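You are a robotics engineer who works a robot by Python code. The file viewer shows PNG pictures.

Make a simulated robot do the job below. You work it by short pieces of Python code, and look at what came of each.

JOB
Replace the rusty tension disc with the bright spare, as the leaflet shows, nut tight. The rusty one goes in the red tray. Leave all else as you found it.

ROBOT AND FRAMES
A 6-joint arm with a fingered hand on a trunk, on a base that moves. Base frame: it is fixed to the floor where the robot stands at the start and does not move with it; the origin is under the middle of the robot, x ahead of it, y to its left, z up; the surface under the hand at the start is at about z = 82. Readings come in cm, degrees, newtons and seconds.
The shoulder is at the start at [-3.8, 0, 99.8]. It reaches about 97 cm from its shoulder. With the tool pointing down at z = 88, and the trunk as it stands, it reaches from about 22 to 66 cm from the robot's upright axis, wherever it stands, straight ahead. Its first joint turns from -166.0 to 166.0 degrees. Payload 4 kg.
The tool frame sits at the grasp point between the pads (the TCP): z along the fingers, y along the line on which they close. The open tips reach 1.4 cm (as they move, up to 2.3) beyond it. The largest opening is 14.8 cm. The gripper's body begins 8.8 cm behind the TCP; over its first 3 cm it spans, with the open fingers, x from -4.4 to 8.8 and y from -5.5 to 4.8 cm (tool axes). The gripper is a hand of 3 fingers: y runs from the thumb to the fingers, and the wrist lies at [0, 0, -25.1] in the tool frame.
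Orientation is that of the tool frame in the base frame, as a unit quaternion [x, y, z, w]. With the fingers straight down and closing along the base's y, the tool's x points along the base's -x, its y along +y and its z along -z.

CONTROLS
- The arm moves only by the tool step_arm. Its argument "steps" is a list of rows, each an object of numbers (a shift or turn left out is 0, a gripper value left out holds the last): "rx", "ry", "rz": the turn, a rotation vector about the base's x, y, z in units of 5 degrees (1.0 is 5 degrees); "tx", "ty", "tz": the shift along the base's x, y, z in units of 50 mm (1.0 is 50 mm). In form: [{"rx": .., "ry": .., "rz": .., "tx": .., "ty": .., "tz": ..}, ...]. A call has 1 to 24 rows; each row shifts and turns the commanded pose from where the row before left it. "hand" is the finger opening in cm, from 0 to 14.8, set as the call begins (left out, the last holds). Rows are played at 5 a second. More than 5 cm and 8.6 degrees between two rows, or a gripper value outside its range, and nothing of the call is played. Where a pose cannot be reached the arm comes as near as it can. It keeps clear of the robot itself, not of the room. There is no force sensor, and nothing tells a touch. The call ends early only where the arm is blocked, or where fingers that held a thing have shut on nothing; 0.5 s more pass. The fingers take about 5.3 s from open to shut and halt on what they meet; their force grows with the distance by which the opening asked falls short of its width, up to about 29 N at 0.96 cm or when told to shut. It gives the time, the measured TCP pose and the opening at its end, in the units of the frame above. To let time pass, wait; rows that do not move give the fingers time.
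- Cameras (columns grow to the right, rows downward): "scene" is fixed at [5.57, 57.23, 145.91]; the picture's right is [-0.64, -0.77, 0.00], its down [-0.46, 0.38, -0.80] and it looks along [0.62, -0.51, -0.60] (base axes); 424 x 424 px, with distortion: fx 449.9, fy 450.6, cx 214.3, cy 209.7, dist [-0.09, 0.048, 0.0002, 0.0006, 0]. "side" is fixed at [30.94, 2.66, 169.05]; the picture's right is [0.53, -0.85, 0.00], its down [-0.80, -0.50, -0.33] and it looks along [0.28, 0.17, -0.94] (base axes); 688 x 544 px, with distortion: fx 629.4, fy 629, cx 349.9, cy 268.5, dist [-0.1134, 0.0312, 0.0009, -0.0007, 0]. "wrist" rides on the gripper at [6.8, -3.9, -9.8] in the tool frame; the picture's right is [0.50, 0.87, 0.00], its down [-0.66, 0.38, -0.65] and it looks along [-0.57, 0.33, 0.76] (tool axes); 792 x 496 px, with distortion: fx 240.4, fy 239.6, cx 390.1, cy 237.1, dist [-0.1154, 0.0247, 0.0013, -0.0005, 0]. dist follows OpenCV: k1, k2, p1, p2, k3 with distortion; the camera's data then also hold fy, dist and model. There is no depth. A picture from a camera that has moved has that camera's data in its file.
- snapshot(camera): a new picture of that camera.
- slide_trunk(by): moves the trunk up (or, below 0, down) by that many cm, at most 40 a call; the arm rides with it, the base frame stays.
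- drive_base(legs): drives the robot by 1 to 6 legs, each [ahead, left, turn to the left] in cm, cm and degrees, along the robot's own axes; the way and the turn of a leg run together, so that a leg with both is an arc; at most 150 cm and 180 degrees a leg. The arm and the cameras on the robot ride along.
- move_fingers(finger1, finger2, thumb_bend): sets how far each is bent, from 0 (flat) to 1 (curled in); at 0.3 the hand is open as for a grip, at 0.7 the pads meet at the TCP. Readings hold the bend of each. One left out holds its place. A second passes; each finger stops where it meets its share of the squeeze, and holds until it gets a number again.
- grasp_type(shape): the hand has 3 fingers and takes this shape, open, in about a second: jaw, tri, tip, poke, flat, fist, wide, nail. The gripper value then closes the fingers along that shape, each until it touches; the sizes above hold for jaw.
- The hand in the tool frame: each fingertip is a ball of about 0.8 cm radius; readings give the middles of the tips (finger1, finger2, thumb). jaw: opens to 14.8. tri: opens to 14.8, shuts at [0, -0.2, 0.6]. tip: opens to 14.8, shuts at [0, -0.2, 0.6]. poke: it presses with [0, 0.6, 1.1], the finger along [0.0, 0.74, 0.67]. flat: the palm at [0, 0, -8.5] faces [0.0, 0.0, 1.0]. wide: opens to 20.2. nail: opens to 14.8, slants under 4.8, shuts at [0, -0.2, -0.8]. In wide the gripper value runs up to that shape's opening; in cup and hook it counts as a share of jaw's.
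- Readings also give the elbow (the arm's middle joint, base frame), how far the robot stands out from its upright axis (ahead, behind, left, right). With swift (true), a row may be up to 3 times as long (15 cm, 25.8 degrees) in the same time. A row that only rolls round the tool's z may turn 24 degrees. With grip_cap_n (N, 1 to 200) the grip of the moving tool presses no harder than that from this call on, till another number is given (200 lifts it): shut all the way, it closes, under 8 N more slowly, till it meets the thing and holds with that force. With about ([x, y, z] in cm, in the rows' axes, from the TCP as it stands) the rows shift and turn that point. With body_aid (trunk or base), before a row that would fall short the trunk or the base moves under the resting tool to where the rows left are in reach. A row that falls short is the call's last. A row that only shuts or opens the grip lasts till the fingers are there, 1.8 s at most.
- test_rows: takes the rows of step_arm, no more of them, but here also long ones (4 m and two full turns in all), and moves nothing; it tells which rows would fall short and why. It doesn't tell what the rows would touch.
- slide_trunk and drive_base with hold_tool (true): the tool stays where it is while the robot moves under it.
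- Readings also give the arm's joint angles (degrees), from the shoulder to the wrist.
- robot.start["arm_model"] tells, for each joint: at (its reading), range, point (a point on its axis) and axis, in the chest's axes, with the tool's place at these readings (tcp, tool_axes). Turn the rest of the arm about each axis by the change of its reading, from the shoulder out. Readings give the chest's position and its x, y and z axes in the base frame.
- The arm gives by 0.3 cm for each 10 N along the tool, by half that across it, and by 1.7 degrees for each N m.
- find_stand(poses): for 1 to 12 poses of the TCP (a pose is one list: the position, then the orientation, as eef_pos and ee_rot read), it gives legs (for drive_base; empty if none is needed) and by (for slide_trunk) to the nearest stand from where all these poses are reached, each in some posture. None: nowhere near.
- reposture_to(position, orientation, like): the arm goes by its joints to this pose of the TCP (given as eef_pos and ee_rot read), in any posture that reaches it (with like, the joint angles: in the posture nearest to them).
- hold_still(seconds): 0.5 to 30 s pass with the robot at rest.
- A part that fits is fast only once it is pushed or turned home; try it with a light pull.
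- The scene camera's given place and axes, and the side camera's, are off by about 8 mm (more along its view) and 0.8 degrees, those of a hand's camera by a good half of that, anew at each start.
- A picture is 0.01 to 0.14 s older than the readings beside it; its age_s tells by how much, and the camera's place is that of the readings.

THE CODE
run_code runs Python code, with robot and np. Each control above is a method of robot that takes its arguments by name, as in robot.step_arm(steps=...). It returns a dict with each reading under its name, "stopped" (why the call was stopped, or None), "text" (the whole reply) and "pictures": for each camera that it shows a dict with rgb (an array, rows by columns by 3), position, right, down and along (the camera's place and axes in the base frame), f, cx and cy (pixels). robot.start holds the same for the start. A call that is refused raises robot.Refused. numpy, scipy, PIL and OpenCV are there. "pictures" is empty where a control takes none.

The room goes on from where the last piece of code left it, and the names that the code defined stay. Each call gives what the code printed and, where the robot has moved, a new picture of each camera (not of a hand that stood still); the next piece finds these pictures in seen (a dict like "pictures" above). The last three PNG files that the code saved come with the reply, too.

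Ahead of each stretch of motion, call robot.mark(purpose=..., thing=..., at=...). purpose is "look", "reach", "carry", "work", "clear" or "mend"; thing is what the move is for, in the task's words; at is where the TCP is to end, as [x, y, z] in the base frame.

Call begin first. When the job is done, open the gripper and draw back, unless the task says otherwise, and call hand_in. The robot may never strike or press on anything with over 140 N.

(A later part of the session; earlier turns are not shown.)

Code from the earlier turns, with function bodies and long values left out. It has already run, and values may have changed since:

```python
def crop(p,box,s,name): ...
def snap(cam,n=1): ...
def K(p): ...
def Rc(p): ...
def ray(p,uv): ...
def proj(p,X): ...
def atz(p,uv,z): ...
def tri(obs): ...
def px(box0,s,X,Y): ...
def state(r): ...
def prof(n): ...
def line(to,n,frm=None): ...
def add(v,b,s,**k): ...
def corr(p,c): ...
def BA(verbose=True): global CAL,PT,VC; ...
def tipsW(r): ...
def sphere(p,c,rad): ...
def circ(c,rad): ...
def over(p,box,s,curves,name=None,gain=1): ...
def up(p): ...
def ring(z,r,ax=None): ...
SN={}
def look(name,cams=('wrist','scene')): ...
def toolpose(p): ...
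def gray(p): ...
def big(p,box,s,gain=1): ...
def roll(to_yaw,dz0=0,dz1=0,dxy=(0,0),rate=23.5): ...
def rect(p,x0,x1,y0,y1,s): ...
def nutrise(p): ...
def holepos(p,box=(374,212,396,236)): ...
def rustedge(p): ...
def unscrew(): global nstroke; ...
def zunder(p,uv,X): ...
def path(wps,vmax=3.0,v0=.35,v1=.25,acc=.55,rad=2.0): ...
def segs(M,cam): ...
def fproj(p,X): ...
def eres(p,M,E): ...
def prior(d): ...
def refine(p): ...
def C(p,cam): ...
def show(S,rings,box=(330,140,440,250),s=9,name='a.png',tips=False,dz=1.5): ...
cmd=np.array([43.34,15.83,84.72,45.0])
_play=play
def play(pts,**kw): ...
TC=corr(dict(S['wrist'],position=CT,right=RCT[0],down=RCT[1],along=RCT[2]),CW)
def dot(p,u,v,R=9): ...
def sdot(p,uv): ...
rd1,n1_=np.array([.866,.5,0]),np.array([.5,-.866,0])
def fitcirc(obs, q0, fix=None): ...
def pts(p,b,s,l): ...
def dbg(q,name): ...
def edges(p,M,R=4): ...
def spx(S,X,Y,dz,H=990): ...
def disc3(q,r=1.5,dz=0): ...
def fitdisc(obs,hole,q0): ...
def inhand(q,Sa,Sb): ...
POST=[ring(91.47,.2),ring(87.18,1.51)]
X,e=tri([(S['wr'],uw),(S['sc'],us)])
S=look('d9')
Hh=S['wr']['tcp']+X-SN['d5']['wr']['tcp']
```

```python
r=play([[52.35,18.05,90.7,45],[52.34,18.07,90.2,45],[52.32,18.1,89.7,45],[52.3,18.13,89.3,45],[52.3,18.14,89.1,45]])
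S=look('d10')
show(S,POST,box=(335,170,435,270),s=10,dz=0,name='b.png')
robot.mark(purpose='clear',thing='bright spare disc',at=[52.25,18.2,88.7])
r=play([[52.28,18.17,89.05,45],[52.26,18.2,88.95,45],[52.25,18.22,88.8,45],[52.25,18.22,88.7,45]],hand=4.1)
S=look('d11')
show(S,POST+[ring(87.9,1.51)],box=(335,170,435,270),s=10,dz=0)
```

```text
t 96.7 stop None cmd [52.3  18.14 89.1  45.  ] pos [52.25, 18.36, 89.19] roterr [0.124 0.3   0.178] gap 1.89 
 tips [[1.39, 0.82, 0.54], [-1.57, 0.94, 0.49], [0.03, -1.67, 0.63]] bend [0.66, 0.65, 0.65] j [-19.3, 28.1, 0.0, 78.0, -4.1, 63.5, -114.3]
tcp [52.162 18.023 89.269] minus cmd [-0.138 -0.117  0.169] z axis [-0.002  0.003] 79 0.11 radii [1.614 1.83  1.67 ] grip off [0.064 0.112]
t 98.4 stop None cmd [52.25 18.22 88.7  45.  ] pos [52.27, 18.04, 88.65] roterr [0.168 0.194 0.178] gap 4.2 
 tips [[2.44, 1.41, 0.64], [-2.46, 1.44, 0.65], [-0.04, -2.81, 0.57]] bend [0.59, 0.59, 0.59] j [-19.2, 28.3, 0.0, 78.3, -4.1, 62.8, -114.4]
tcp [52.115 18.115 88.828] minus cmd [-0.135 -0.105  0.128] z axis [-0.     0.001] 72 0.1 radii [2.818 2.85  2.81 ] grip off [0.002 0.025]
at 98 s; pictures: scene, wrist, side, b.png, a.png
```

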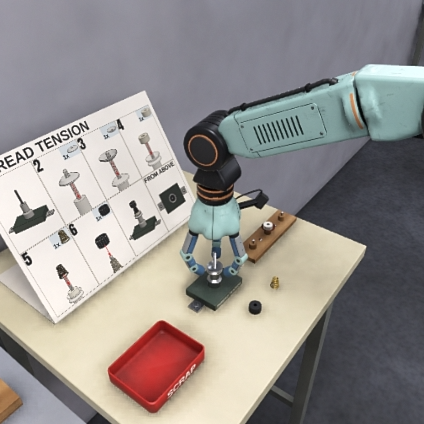

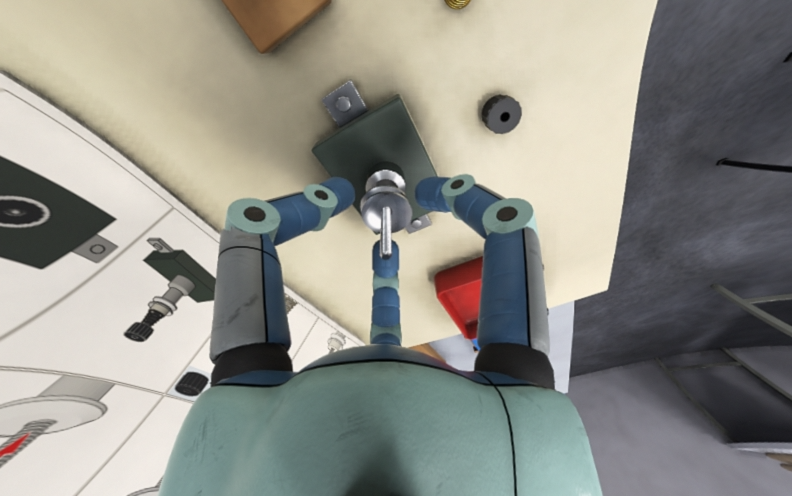

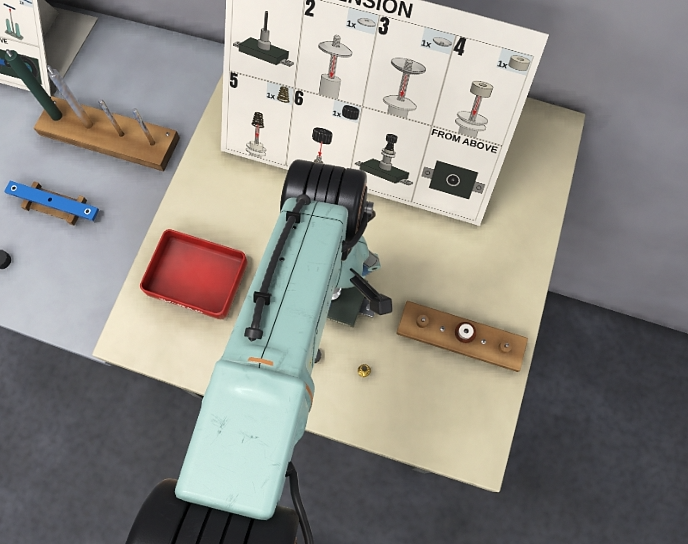

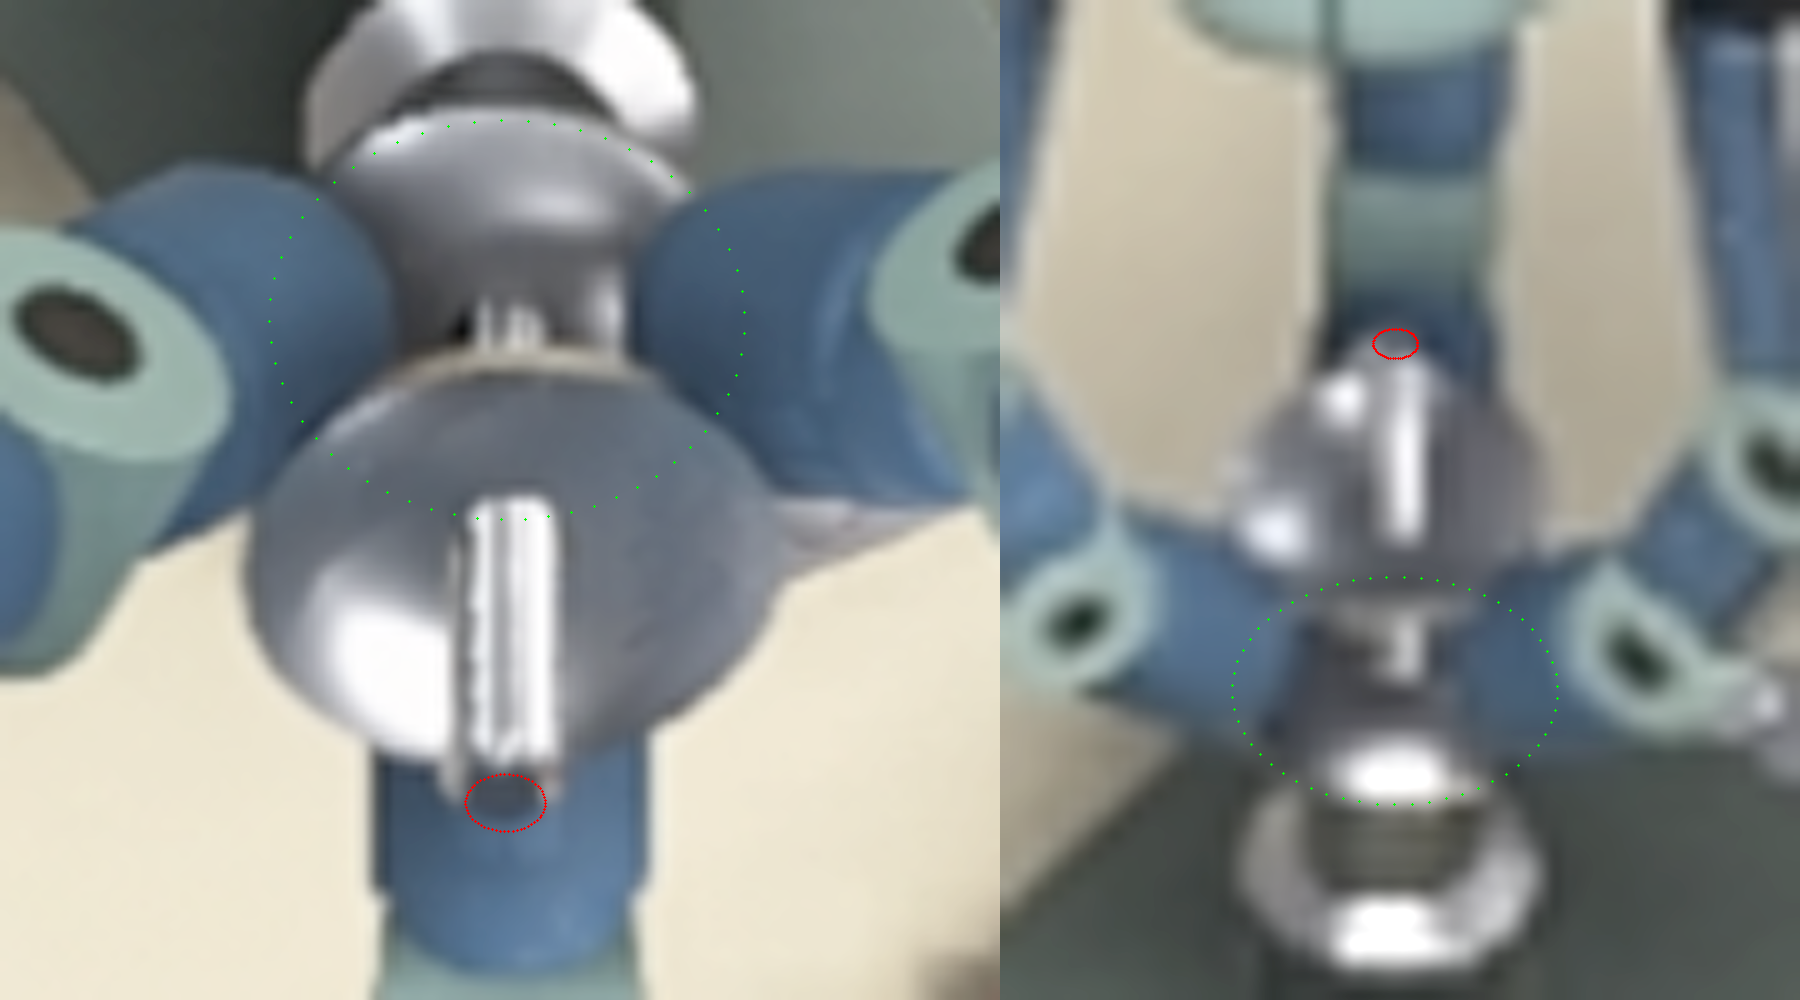

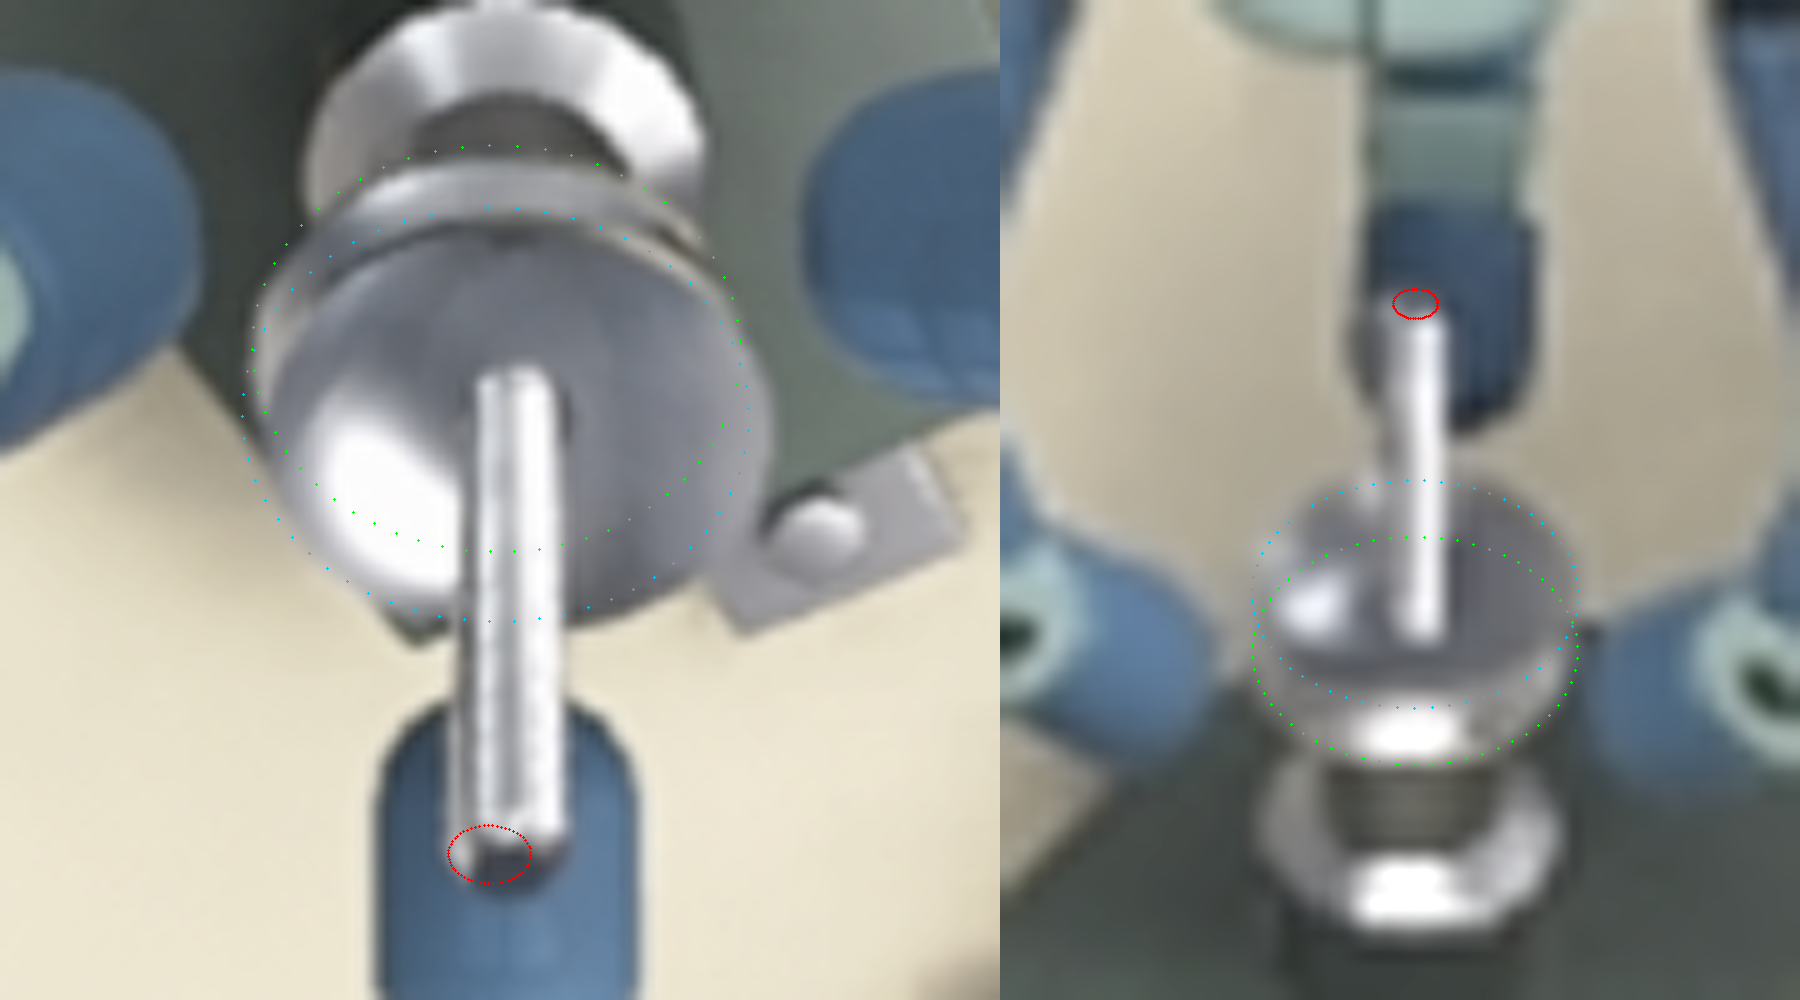

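```python
robot.mark(purpose='reach',thing='spacer',at=[56.95,-0.65,85.3])
r=robot.grasp_type(shape='nail'); state(r); last=r
r=play(path([[52.25,18.22,95.5,45],[56.98,-.72,95,45],[56.98,-.72,88.0,45]],vmax=2.2,v1=.4),hand=3.0)
S=look('k0')
PAIR=np.array([56.96,-.66])
PR=[ring(84.85,1.51,PAIR),ring(85.55,1.02,PAIR)]
show(S,PR,box=(310,140,460,290),s=7,dz=.5,tips=True)
print(r['text'])
```

```text
t 99.3 stop None cmd [52.25 18.22 88.7  45.  ] pos [52.27, 18.04, 88.66] roterr [0.168 0.194 0.178] gap 14.08 
 tips [[6.97, 4.05, 0.52], [-7.06, 3.93, 0.55], [-0.01, -8.14, 0.74]] bend [0.3, 0.31, 0.32] j [-19.2, 28.3, 0.0, 78.3, -4.1, 62.8, -114.4]
t 103.5 stop None cmd [56.98 -0.72 88.   45.  ] pos [57.08, -0.73, 87.93] roterr [0.168 0.194 0.178] gap 3.07 
 tips [[1.96, 1.18, -0.72], [-1.99, 1.25, -0.81], [-0.04, -2.29, -0.82]] bend [0.67, 0.67, 0.55] j [0.7, 31.4, 0.0, 73.2, 0.2, 64.3, -135.9]
tcp [57.066 -0.668 87.989] minus cmd [ 0.086  0.052 -0.011] z axis [-0.001 -0.   ] 156 0.11 radii [2.288 2.35  2.29 ] grip off [0.012 0.039]
clock: 103.5
eef_pos: [57.08, -0.73, 87.93]
ee_rot: [-0.384, 0.923, 0.002, -0.001]
finger_gap: 3.07
shape: nail
bend: [0.67, 0.67, 0.55]
fingertips: [[1.96, 1.18, -0.72], [-1.99, 1.25, -0.81], [-0.04, -2.29, -0.82]]
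joint angles: [0.7, 31.4, 0.0, 73.2, 0.2, 64.3, -135.9]
elbow: [24.26, -0.47, 124.51]
joints allow a turn about the tool's z of: [300.0, -30.0]
trunk travel left (down, up): [-14.7, 17.0]
robot x, y, heading: [0.08, 0.19, -0.2]
stands out: [63.0, 31.6, 33.9, 26.0]
chest position: [-6.62, -0.11, 100.32]
chest axes: [[0.9804, 0.0, -0.1971], [0.0, 1.0, 0.0], [0.1971, 0.0, 0.9804]]
at 103 s; pictures: scene, wrist, side, a.png
```

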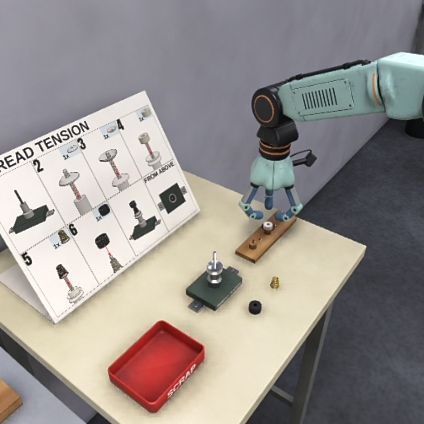

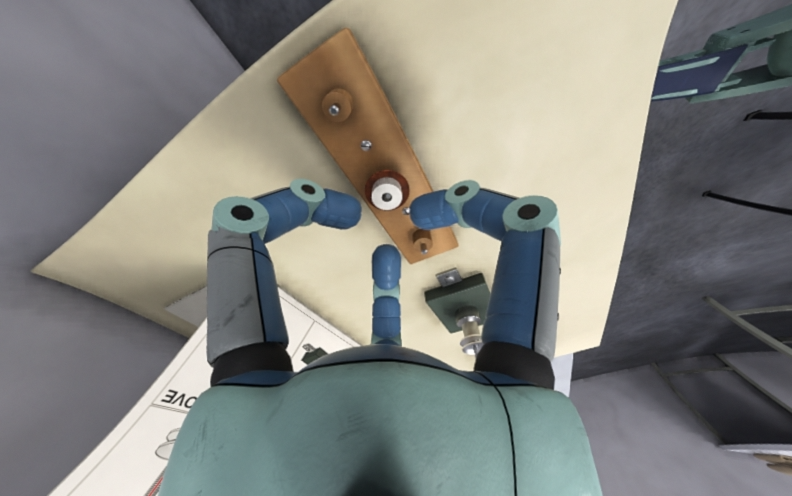

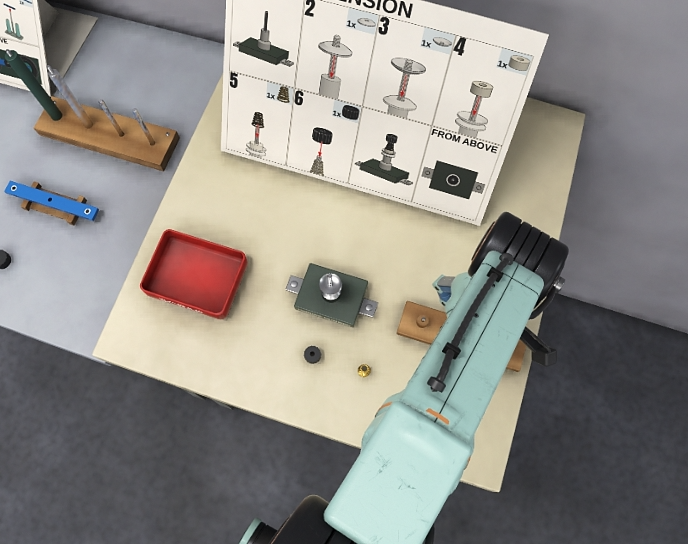

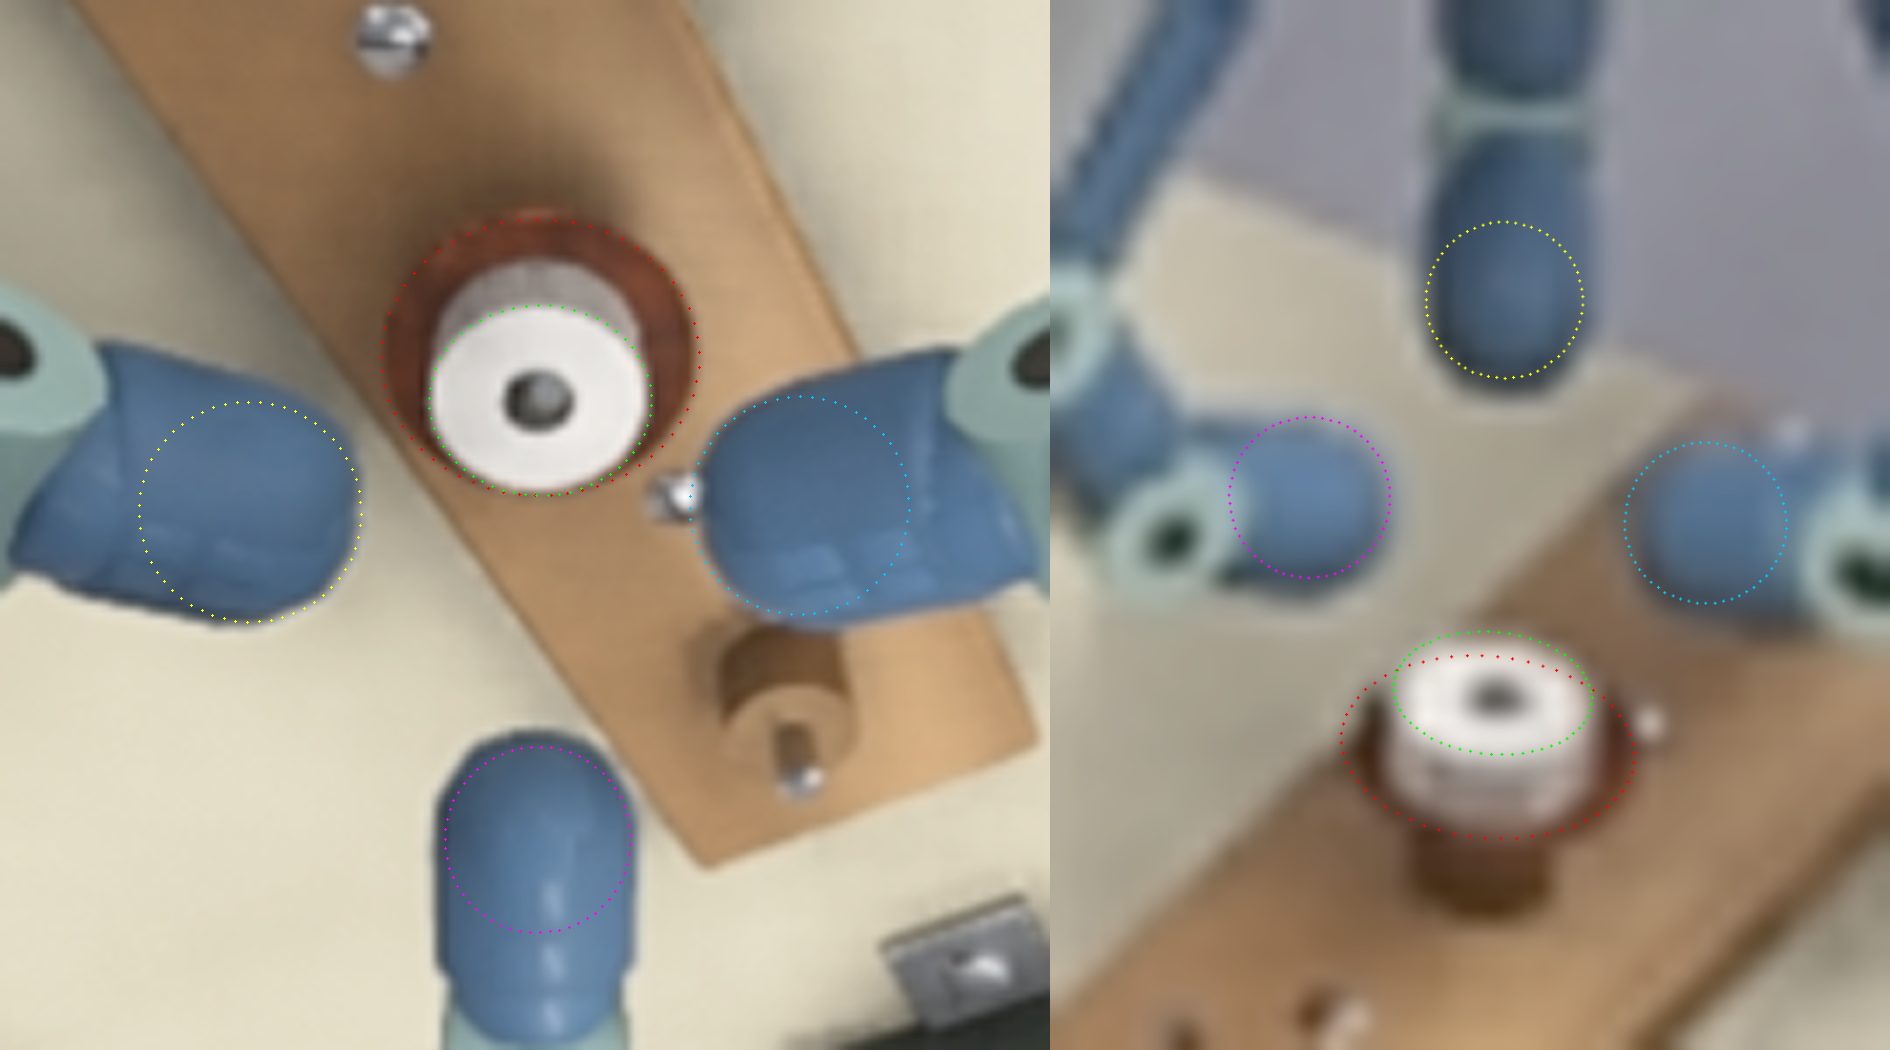

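```python
for uv,rd,nn in (((461,190),rd1,n1_),((307,190),np.array([0,-1.,0]),np.array([1.,0,0]))):
    o,dd=ray(TC,dot(S['wrist'],*uv)); X_=o+dd*(.83-o@nn)/(dd@nn); print(X_@rd,X_[2])
r=play([[56.93,-.72,z_,45] for z_ in (87.6,86.9,86.2,85.7,85.35,85.15,85.05)],hand=2.4)
S=look('k1')
show(S,PR,box=(325,165,445,285),s=8,dz=0,tips=True)
```

```text
4.385570131182789 -1.609968766464112
4.39354013835708 -1.5247704218597757
t 105.2 stop None cmd [56.93 -0.72 85.05 45.  ] pos [56.85, -0.62, 84.97] roterr [0.124 0.3   0.178] gap 2.41 
 tips [[1.78, 1.02, -0.89], [-1.63, 0.97, -0.81], [0.01, -2.01, -0.8]] bend [0.69, 0.69, 0.57] j [0.6, 32.8, 0.0, 75.6, 0.2, 60.4, -135.8]
tcp [56.881 -0.606 85.082] minus cmd [-0.049  0.114  0.032] z axis [-0.  0.] 119 0.09 radii [2.052 1.897 2.01 ] grip off [-0.046 -0.08 ]
at 105 s; pictures: scene, wrist, side, a.png
```

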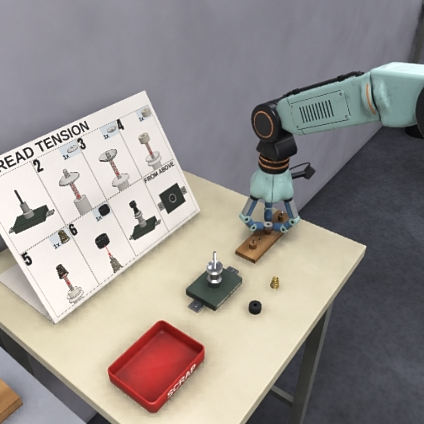

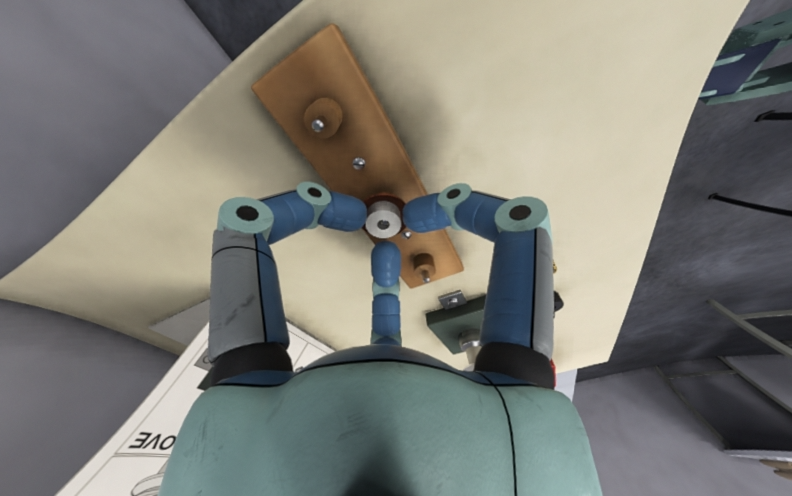

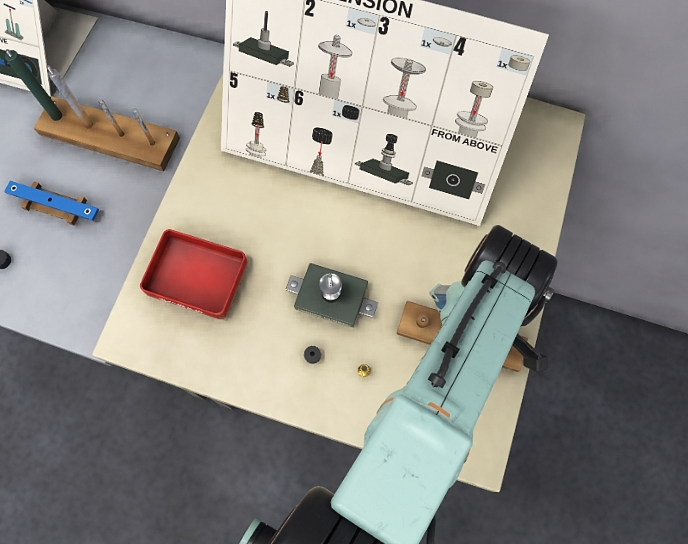

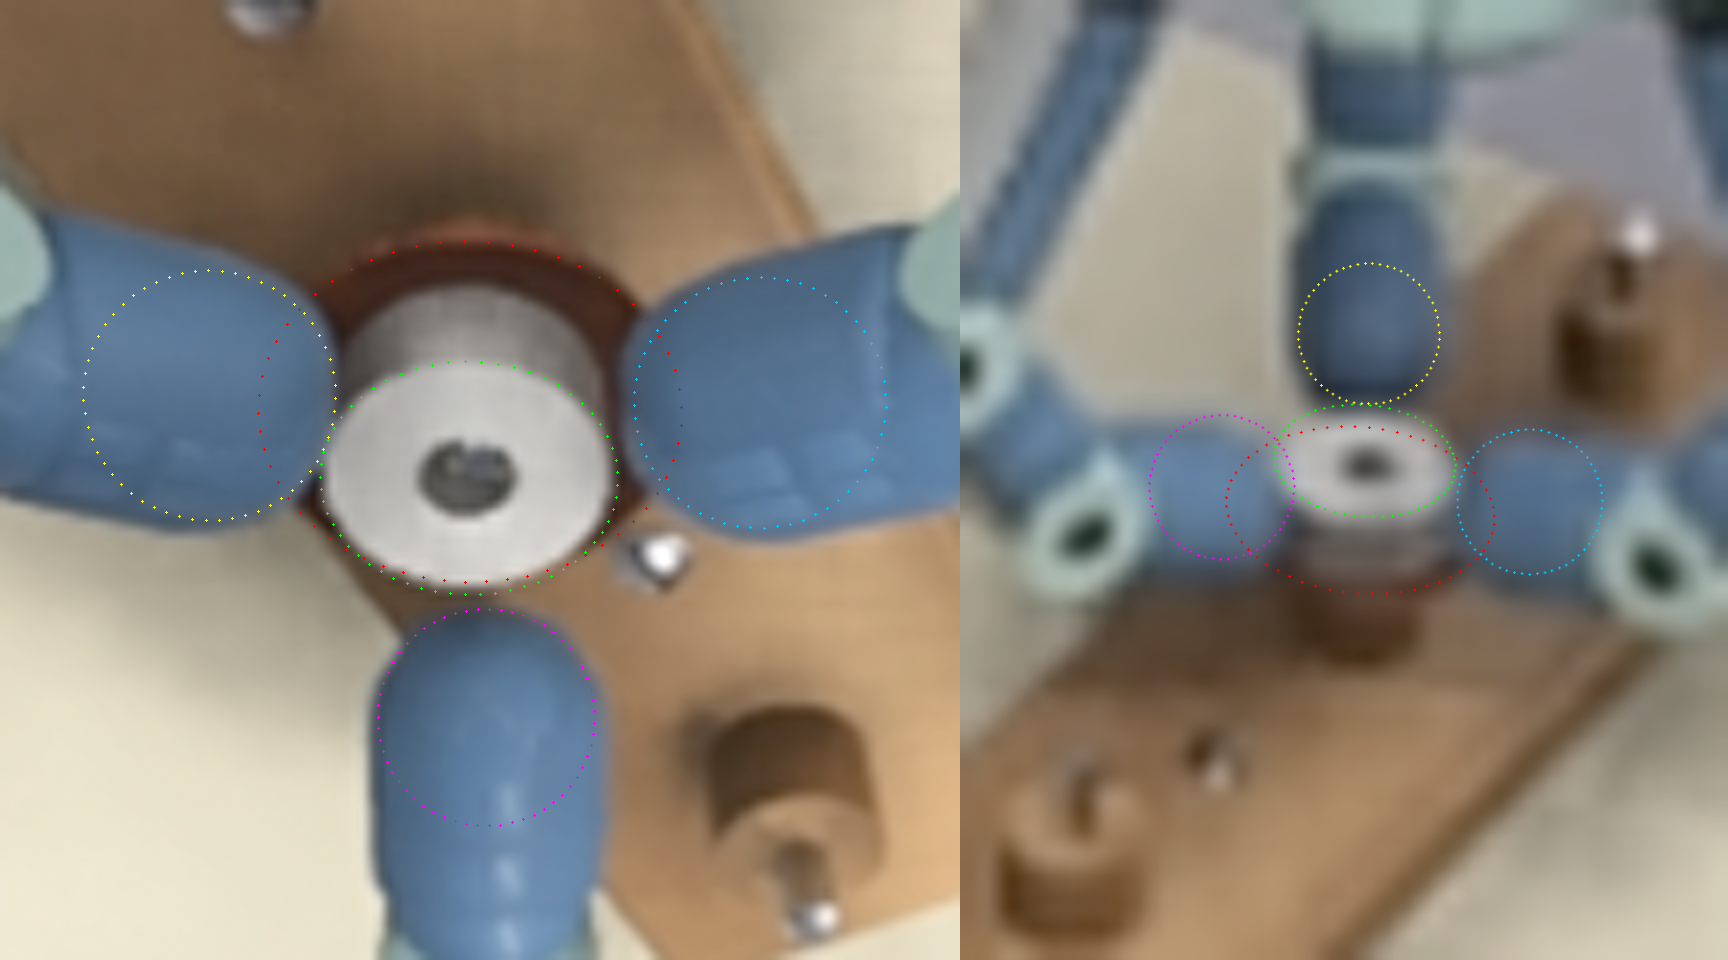

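```python
r=play([cmd.copy()],hand=0,grip_cap_n=5)
S=look('k2')
show(S,PR,box=(330,165,440,275),dz=0,name='b.png')
```

```text
t 106.3 stop None cmd [56.93 -0.72 85.05 45.  ] pos [56.78, -0.67, 85.04] roterr [0.062 0.15  0.028] gap 1.49 
 tips [[1.34, 0.72, -0.85], [-1.19, 0.69, -0.81], [0.0, -1.51, -0.84]] bend [0.72, 0.72, 0.59] j [0.6, 32.8, 0.0, 75.6, 0.2, 60.5, -135.8]
tcp [56.868 -0.607 85.083] minus cmd [-0.062  0.113  0.033] z axis [-0.  0.] 124 0.08 radii [1.521 1.376 1.51 ] grip off [-0.03  -0.089]
at 106 s; pictures: scene, wrist, side, b.png
```

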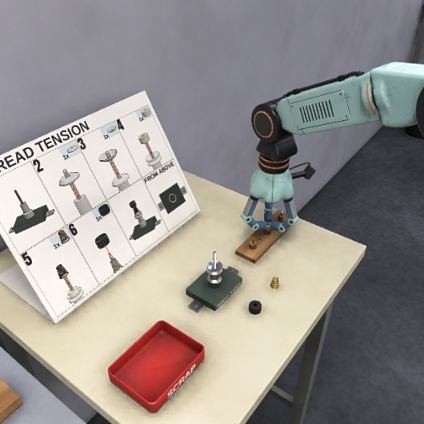

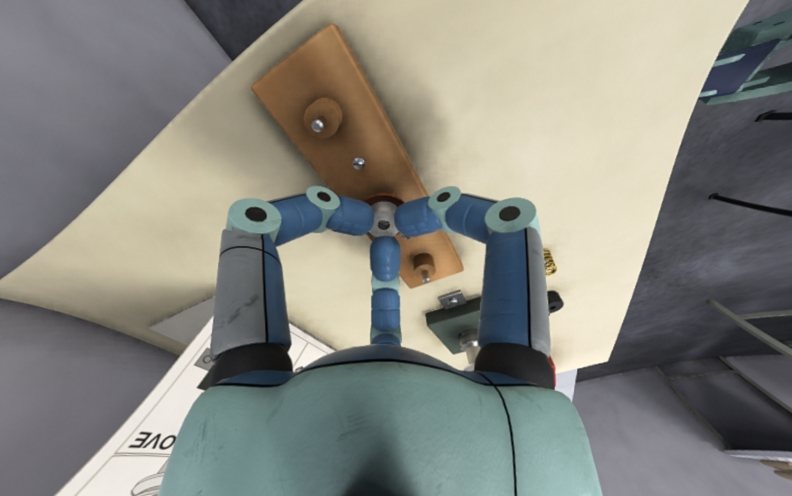

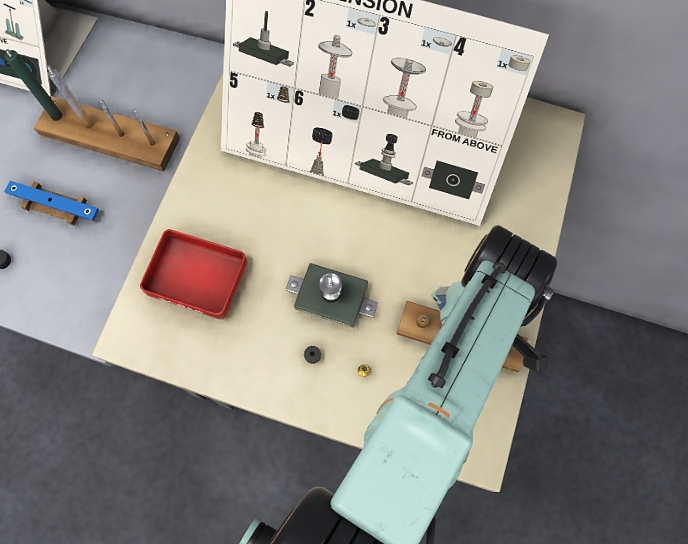

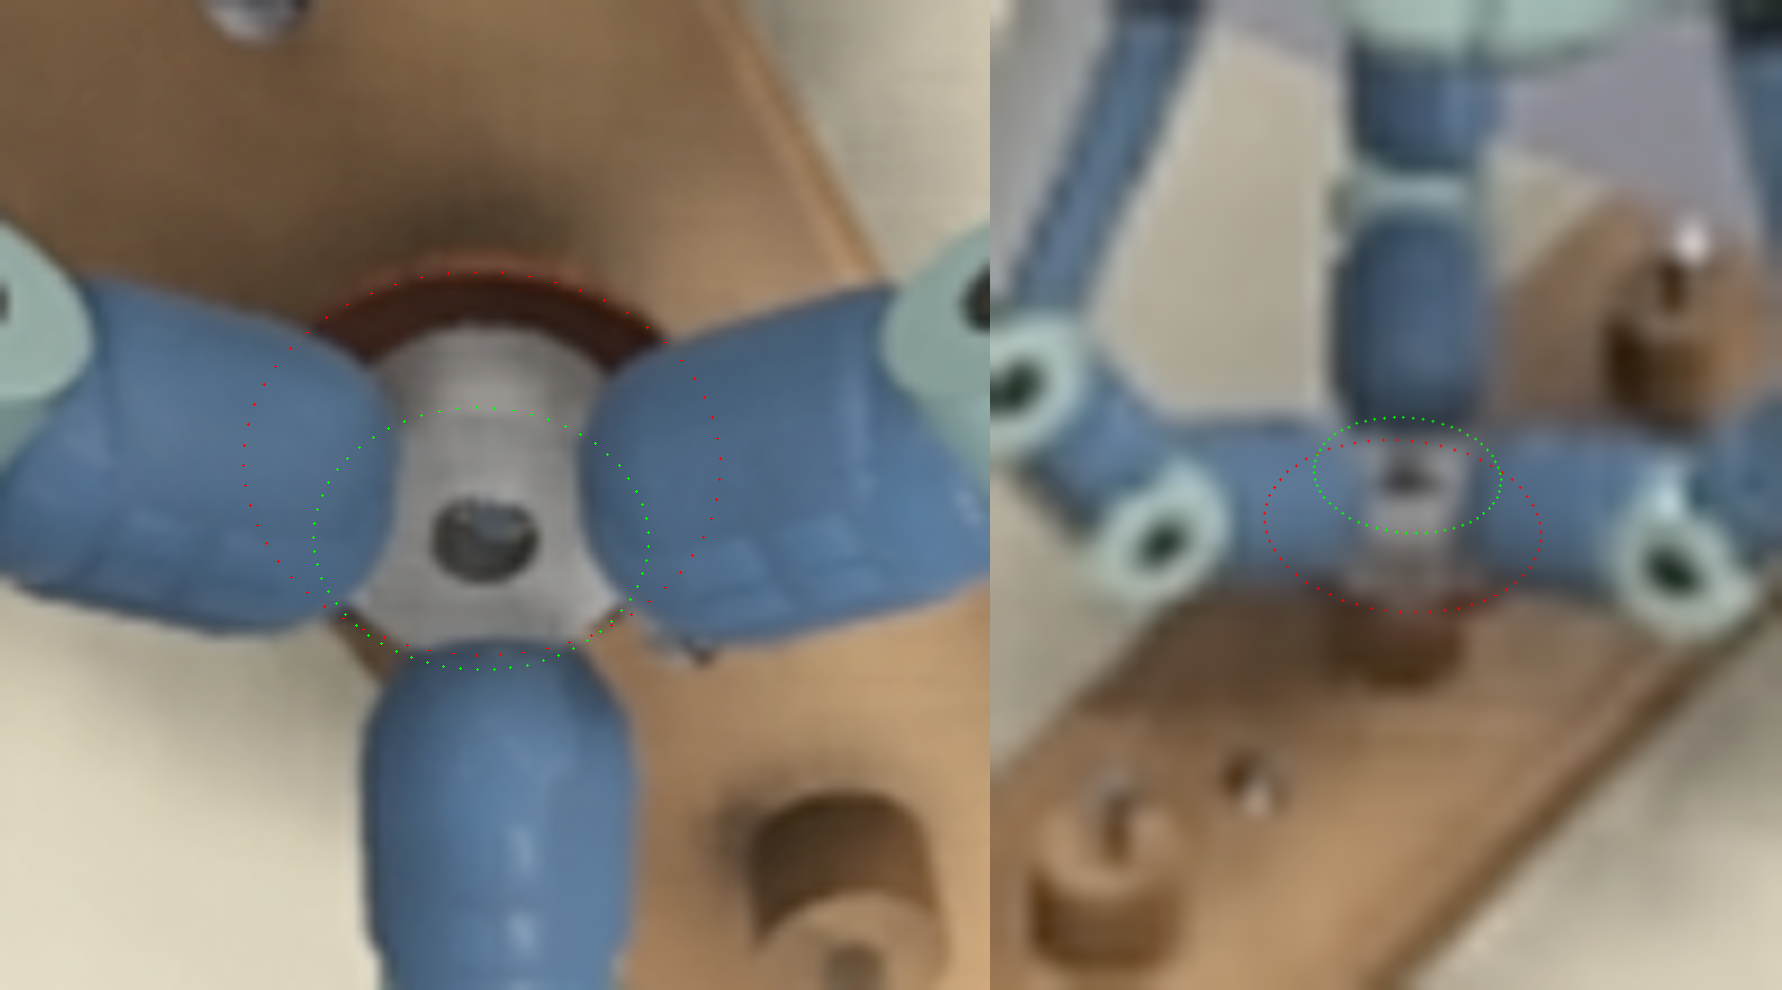

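```python
robot.mark(purpose='carry',thing='spacer',at=[52.19,18.2,88.2])
r=_play([[56.93,-.72,z_,45] for z_ in (85.2,85.42,85.6)])
S=look('k3')
show(S,PR,box=(330,165,440,275),dz=0,name='b.png')
```

```text
t 107.4 stop None cmd [56.93 -0.72 85.6  45.  ] pos [56.78, -0.78, 85.59] roterr [0.168 0.194 0.028] gap 1.42 
 tips [[1.34, 0.61, -0.77], [-1.19, 0.69, -0.81], [0.0, -1.51, -0.84]] bend [0.72, 0.72, 0.59] j [0.8, 32.5, 0.0, 75.3, 0.2, 61.1, -135.9]
tcp [56.844 -0.742 85.541] minus cmd [-0.086 -0.022 -0.059] z axis [-0.001 -0.   ] 122 0.08 radii [1.472 1.376 1.51 ] grip off [ 0.001 -0.08 ]
at 107 s; pictures: scene, wrist, side, b.png
```

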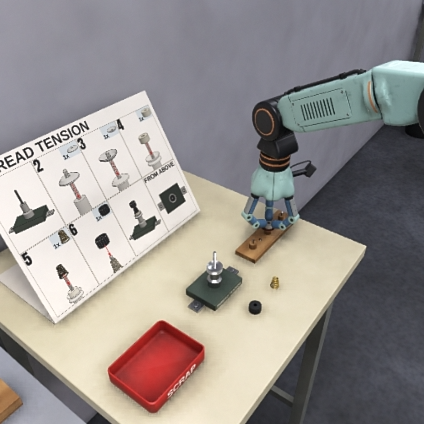

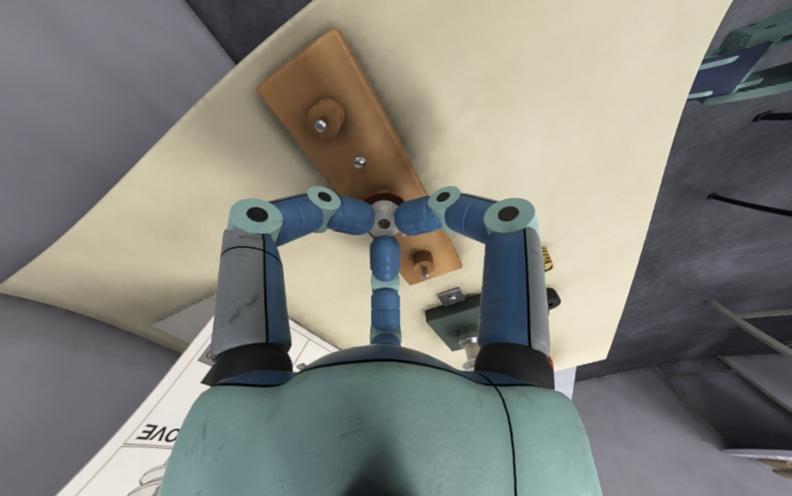

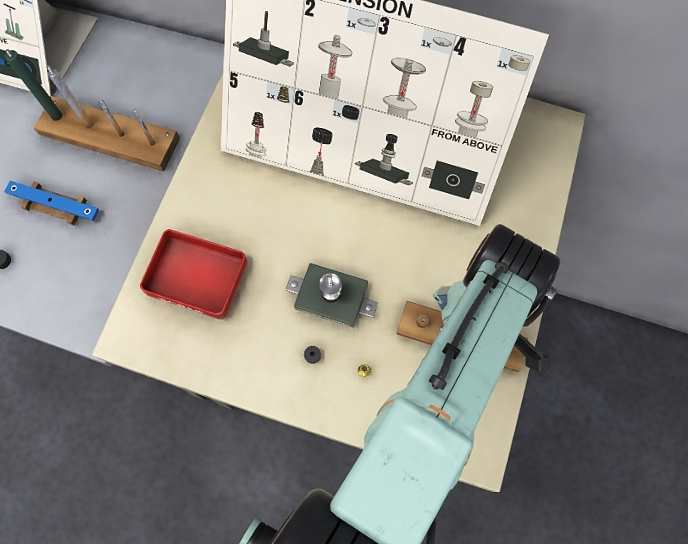

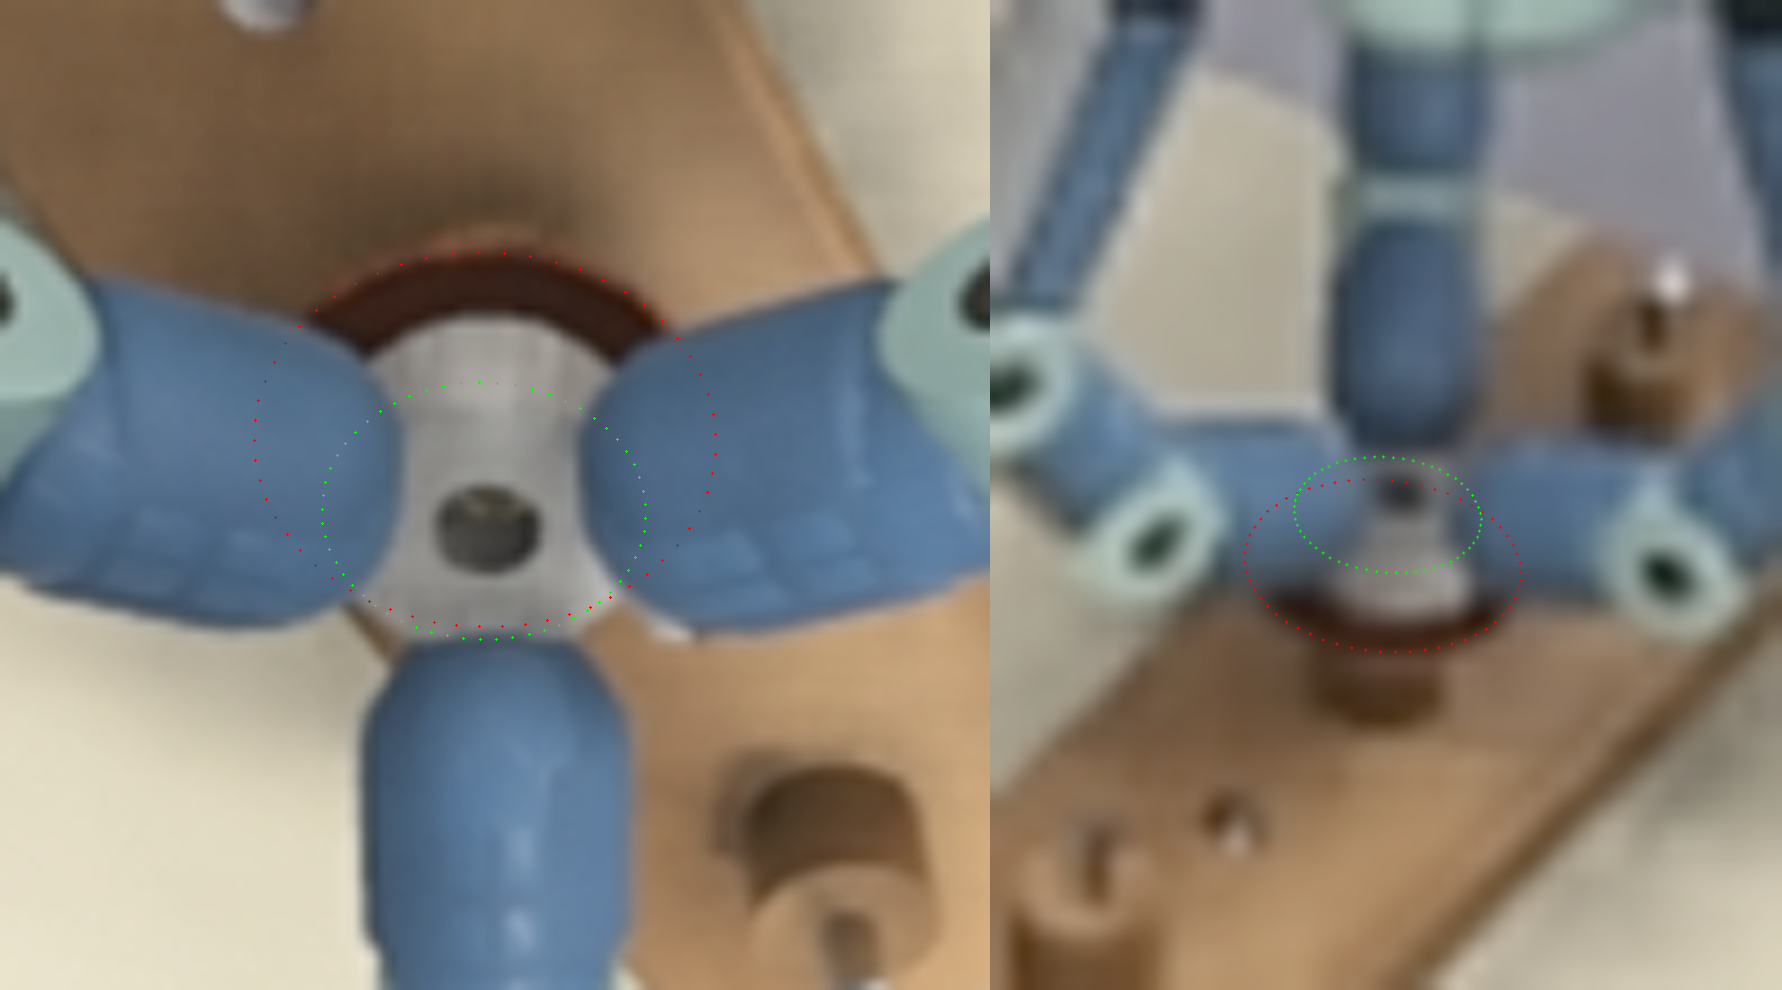

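```python
def hole2(p,c=(384,223),R=9):
    x0,y0=c[0]-R,c[1]-R; g=gray(p)[y0:y0+2*R+1,x0:x0+2*R+1]; ys,xs=np.mgrid[y0:y0+2*R+1,x0:x0+2*R+1]
    hi=np.percentile(g,70); lo=np.percentile(g,8); w=np.clip((hi*.85-g)/(hi*.85-lo*1.3),0,1)*(((xs-c[0])/8)**2+((ys-c[1])/8)**2<1)
    return np.array([(w*xs).sum()/w.sum(),(w*ys).sum()/w.sum()])
r=_play([[56.93,-.72,z_,45] for z_ in (85.9,86.3,86.6)])
S=look('k4')
show(S,PR,box=(330,165,440,275),dz=0,name='b.png')
print([hole2(SN[k]['wrist']) for k in ('k2','k3','k4')])
```

```text
t 108.4 stop None cmd [56.93 -0.72 86.6  45.  ] pos [57.04, -0.7, 86.49] roterr [0.062 0.15  0.028] gap 1.43 
 tips [[1.13, 0.76, -0.79], [-1.33, 0.7, -0.76], [0.0, -1.51, -0.84]] bend [0.72, 0.72, 0.59] j [0.7, 32.0, 0.0, 74.4, 0.2, 62.4, -135.8]
tcp [56.991 -0.645 86.585] minus cmd [ 0.061  0.075 -0.015] z axis [ 0.001 -0.   ] 133 0.1 radii [1.362 1.503 1.51 ] grip off [0.094 0.021]
[array([383.182, 224.872]), array([383.741, 223.483]), array([383.827, 223.243])]
at 108 s; pictures: scene, wrist, side, b.png
```

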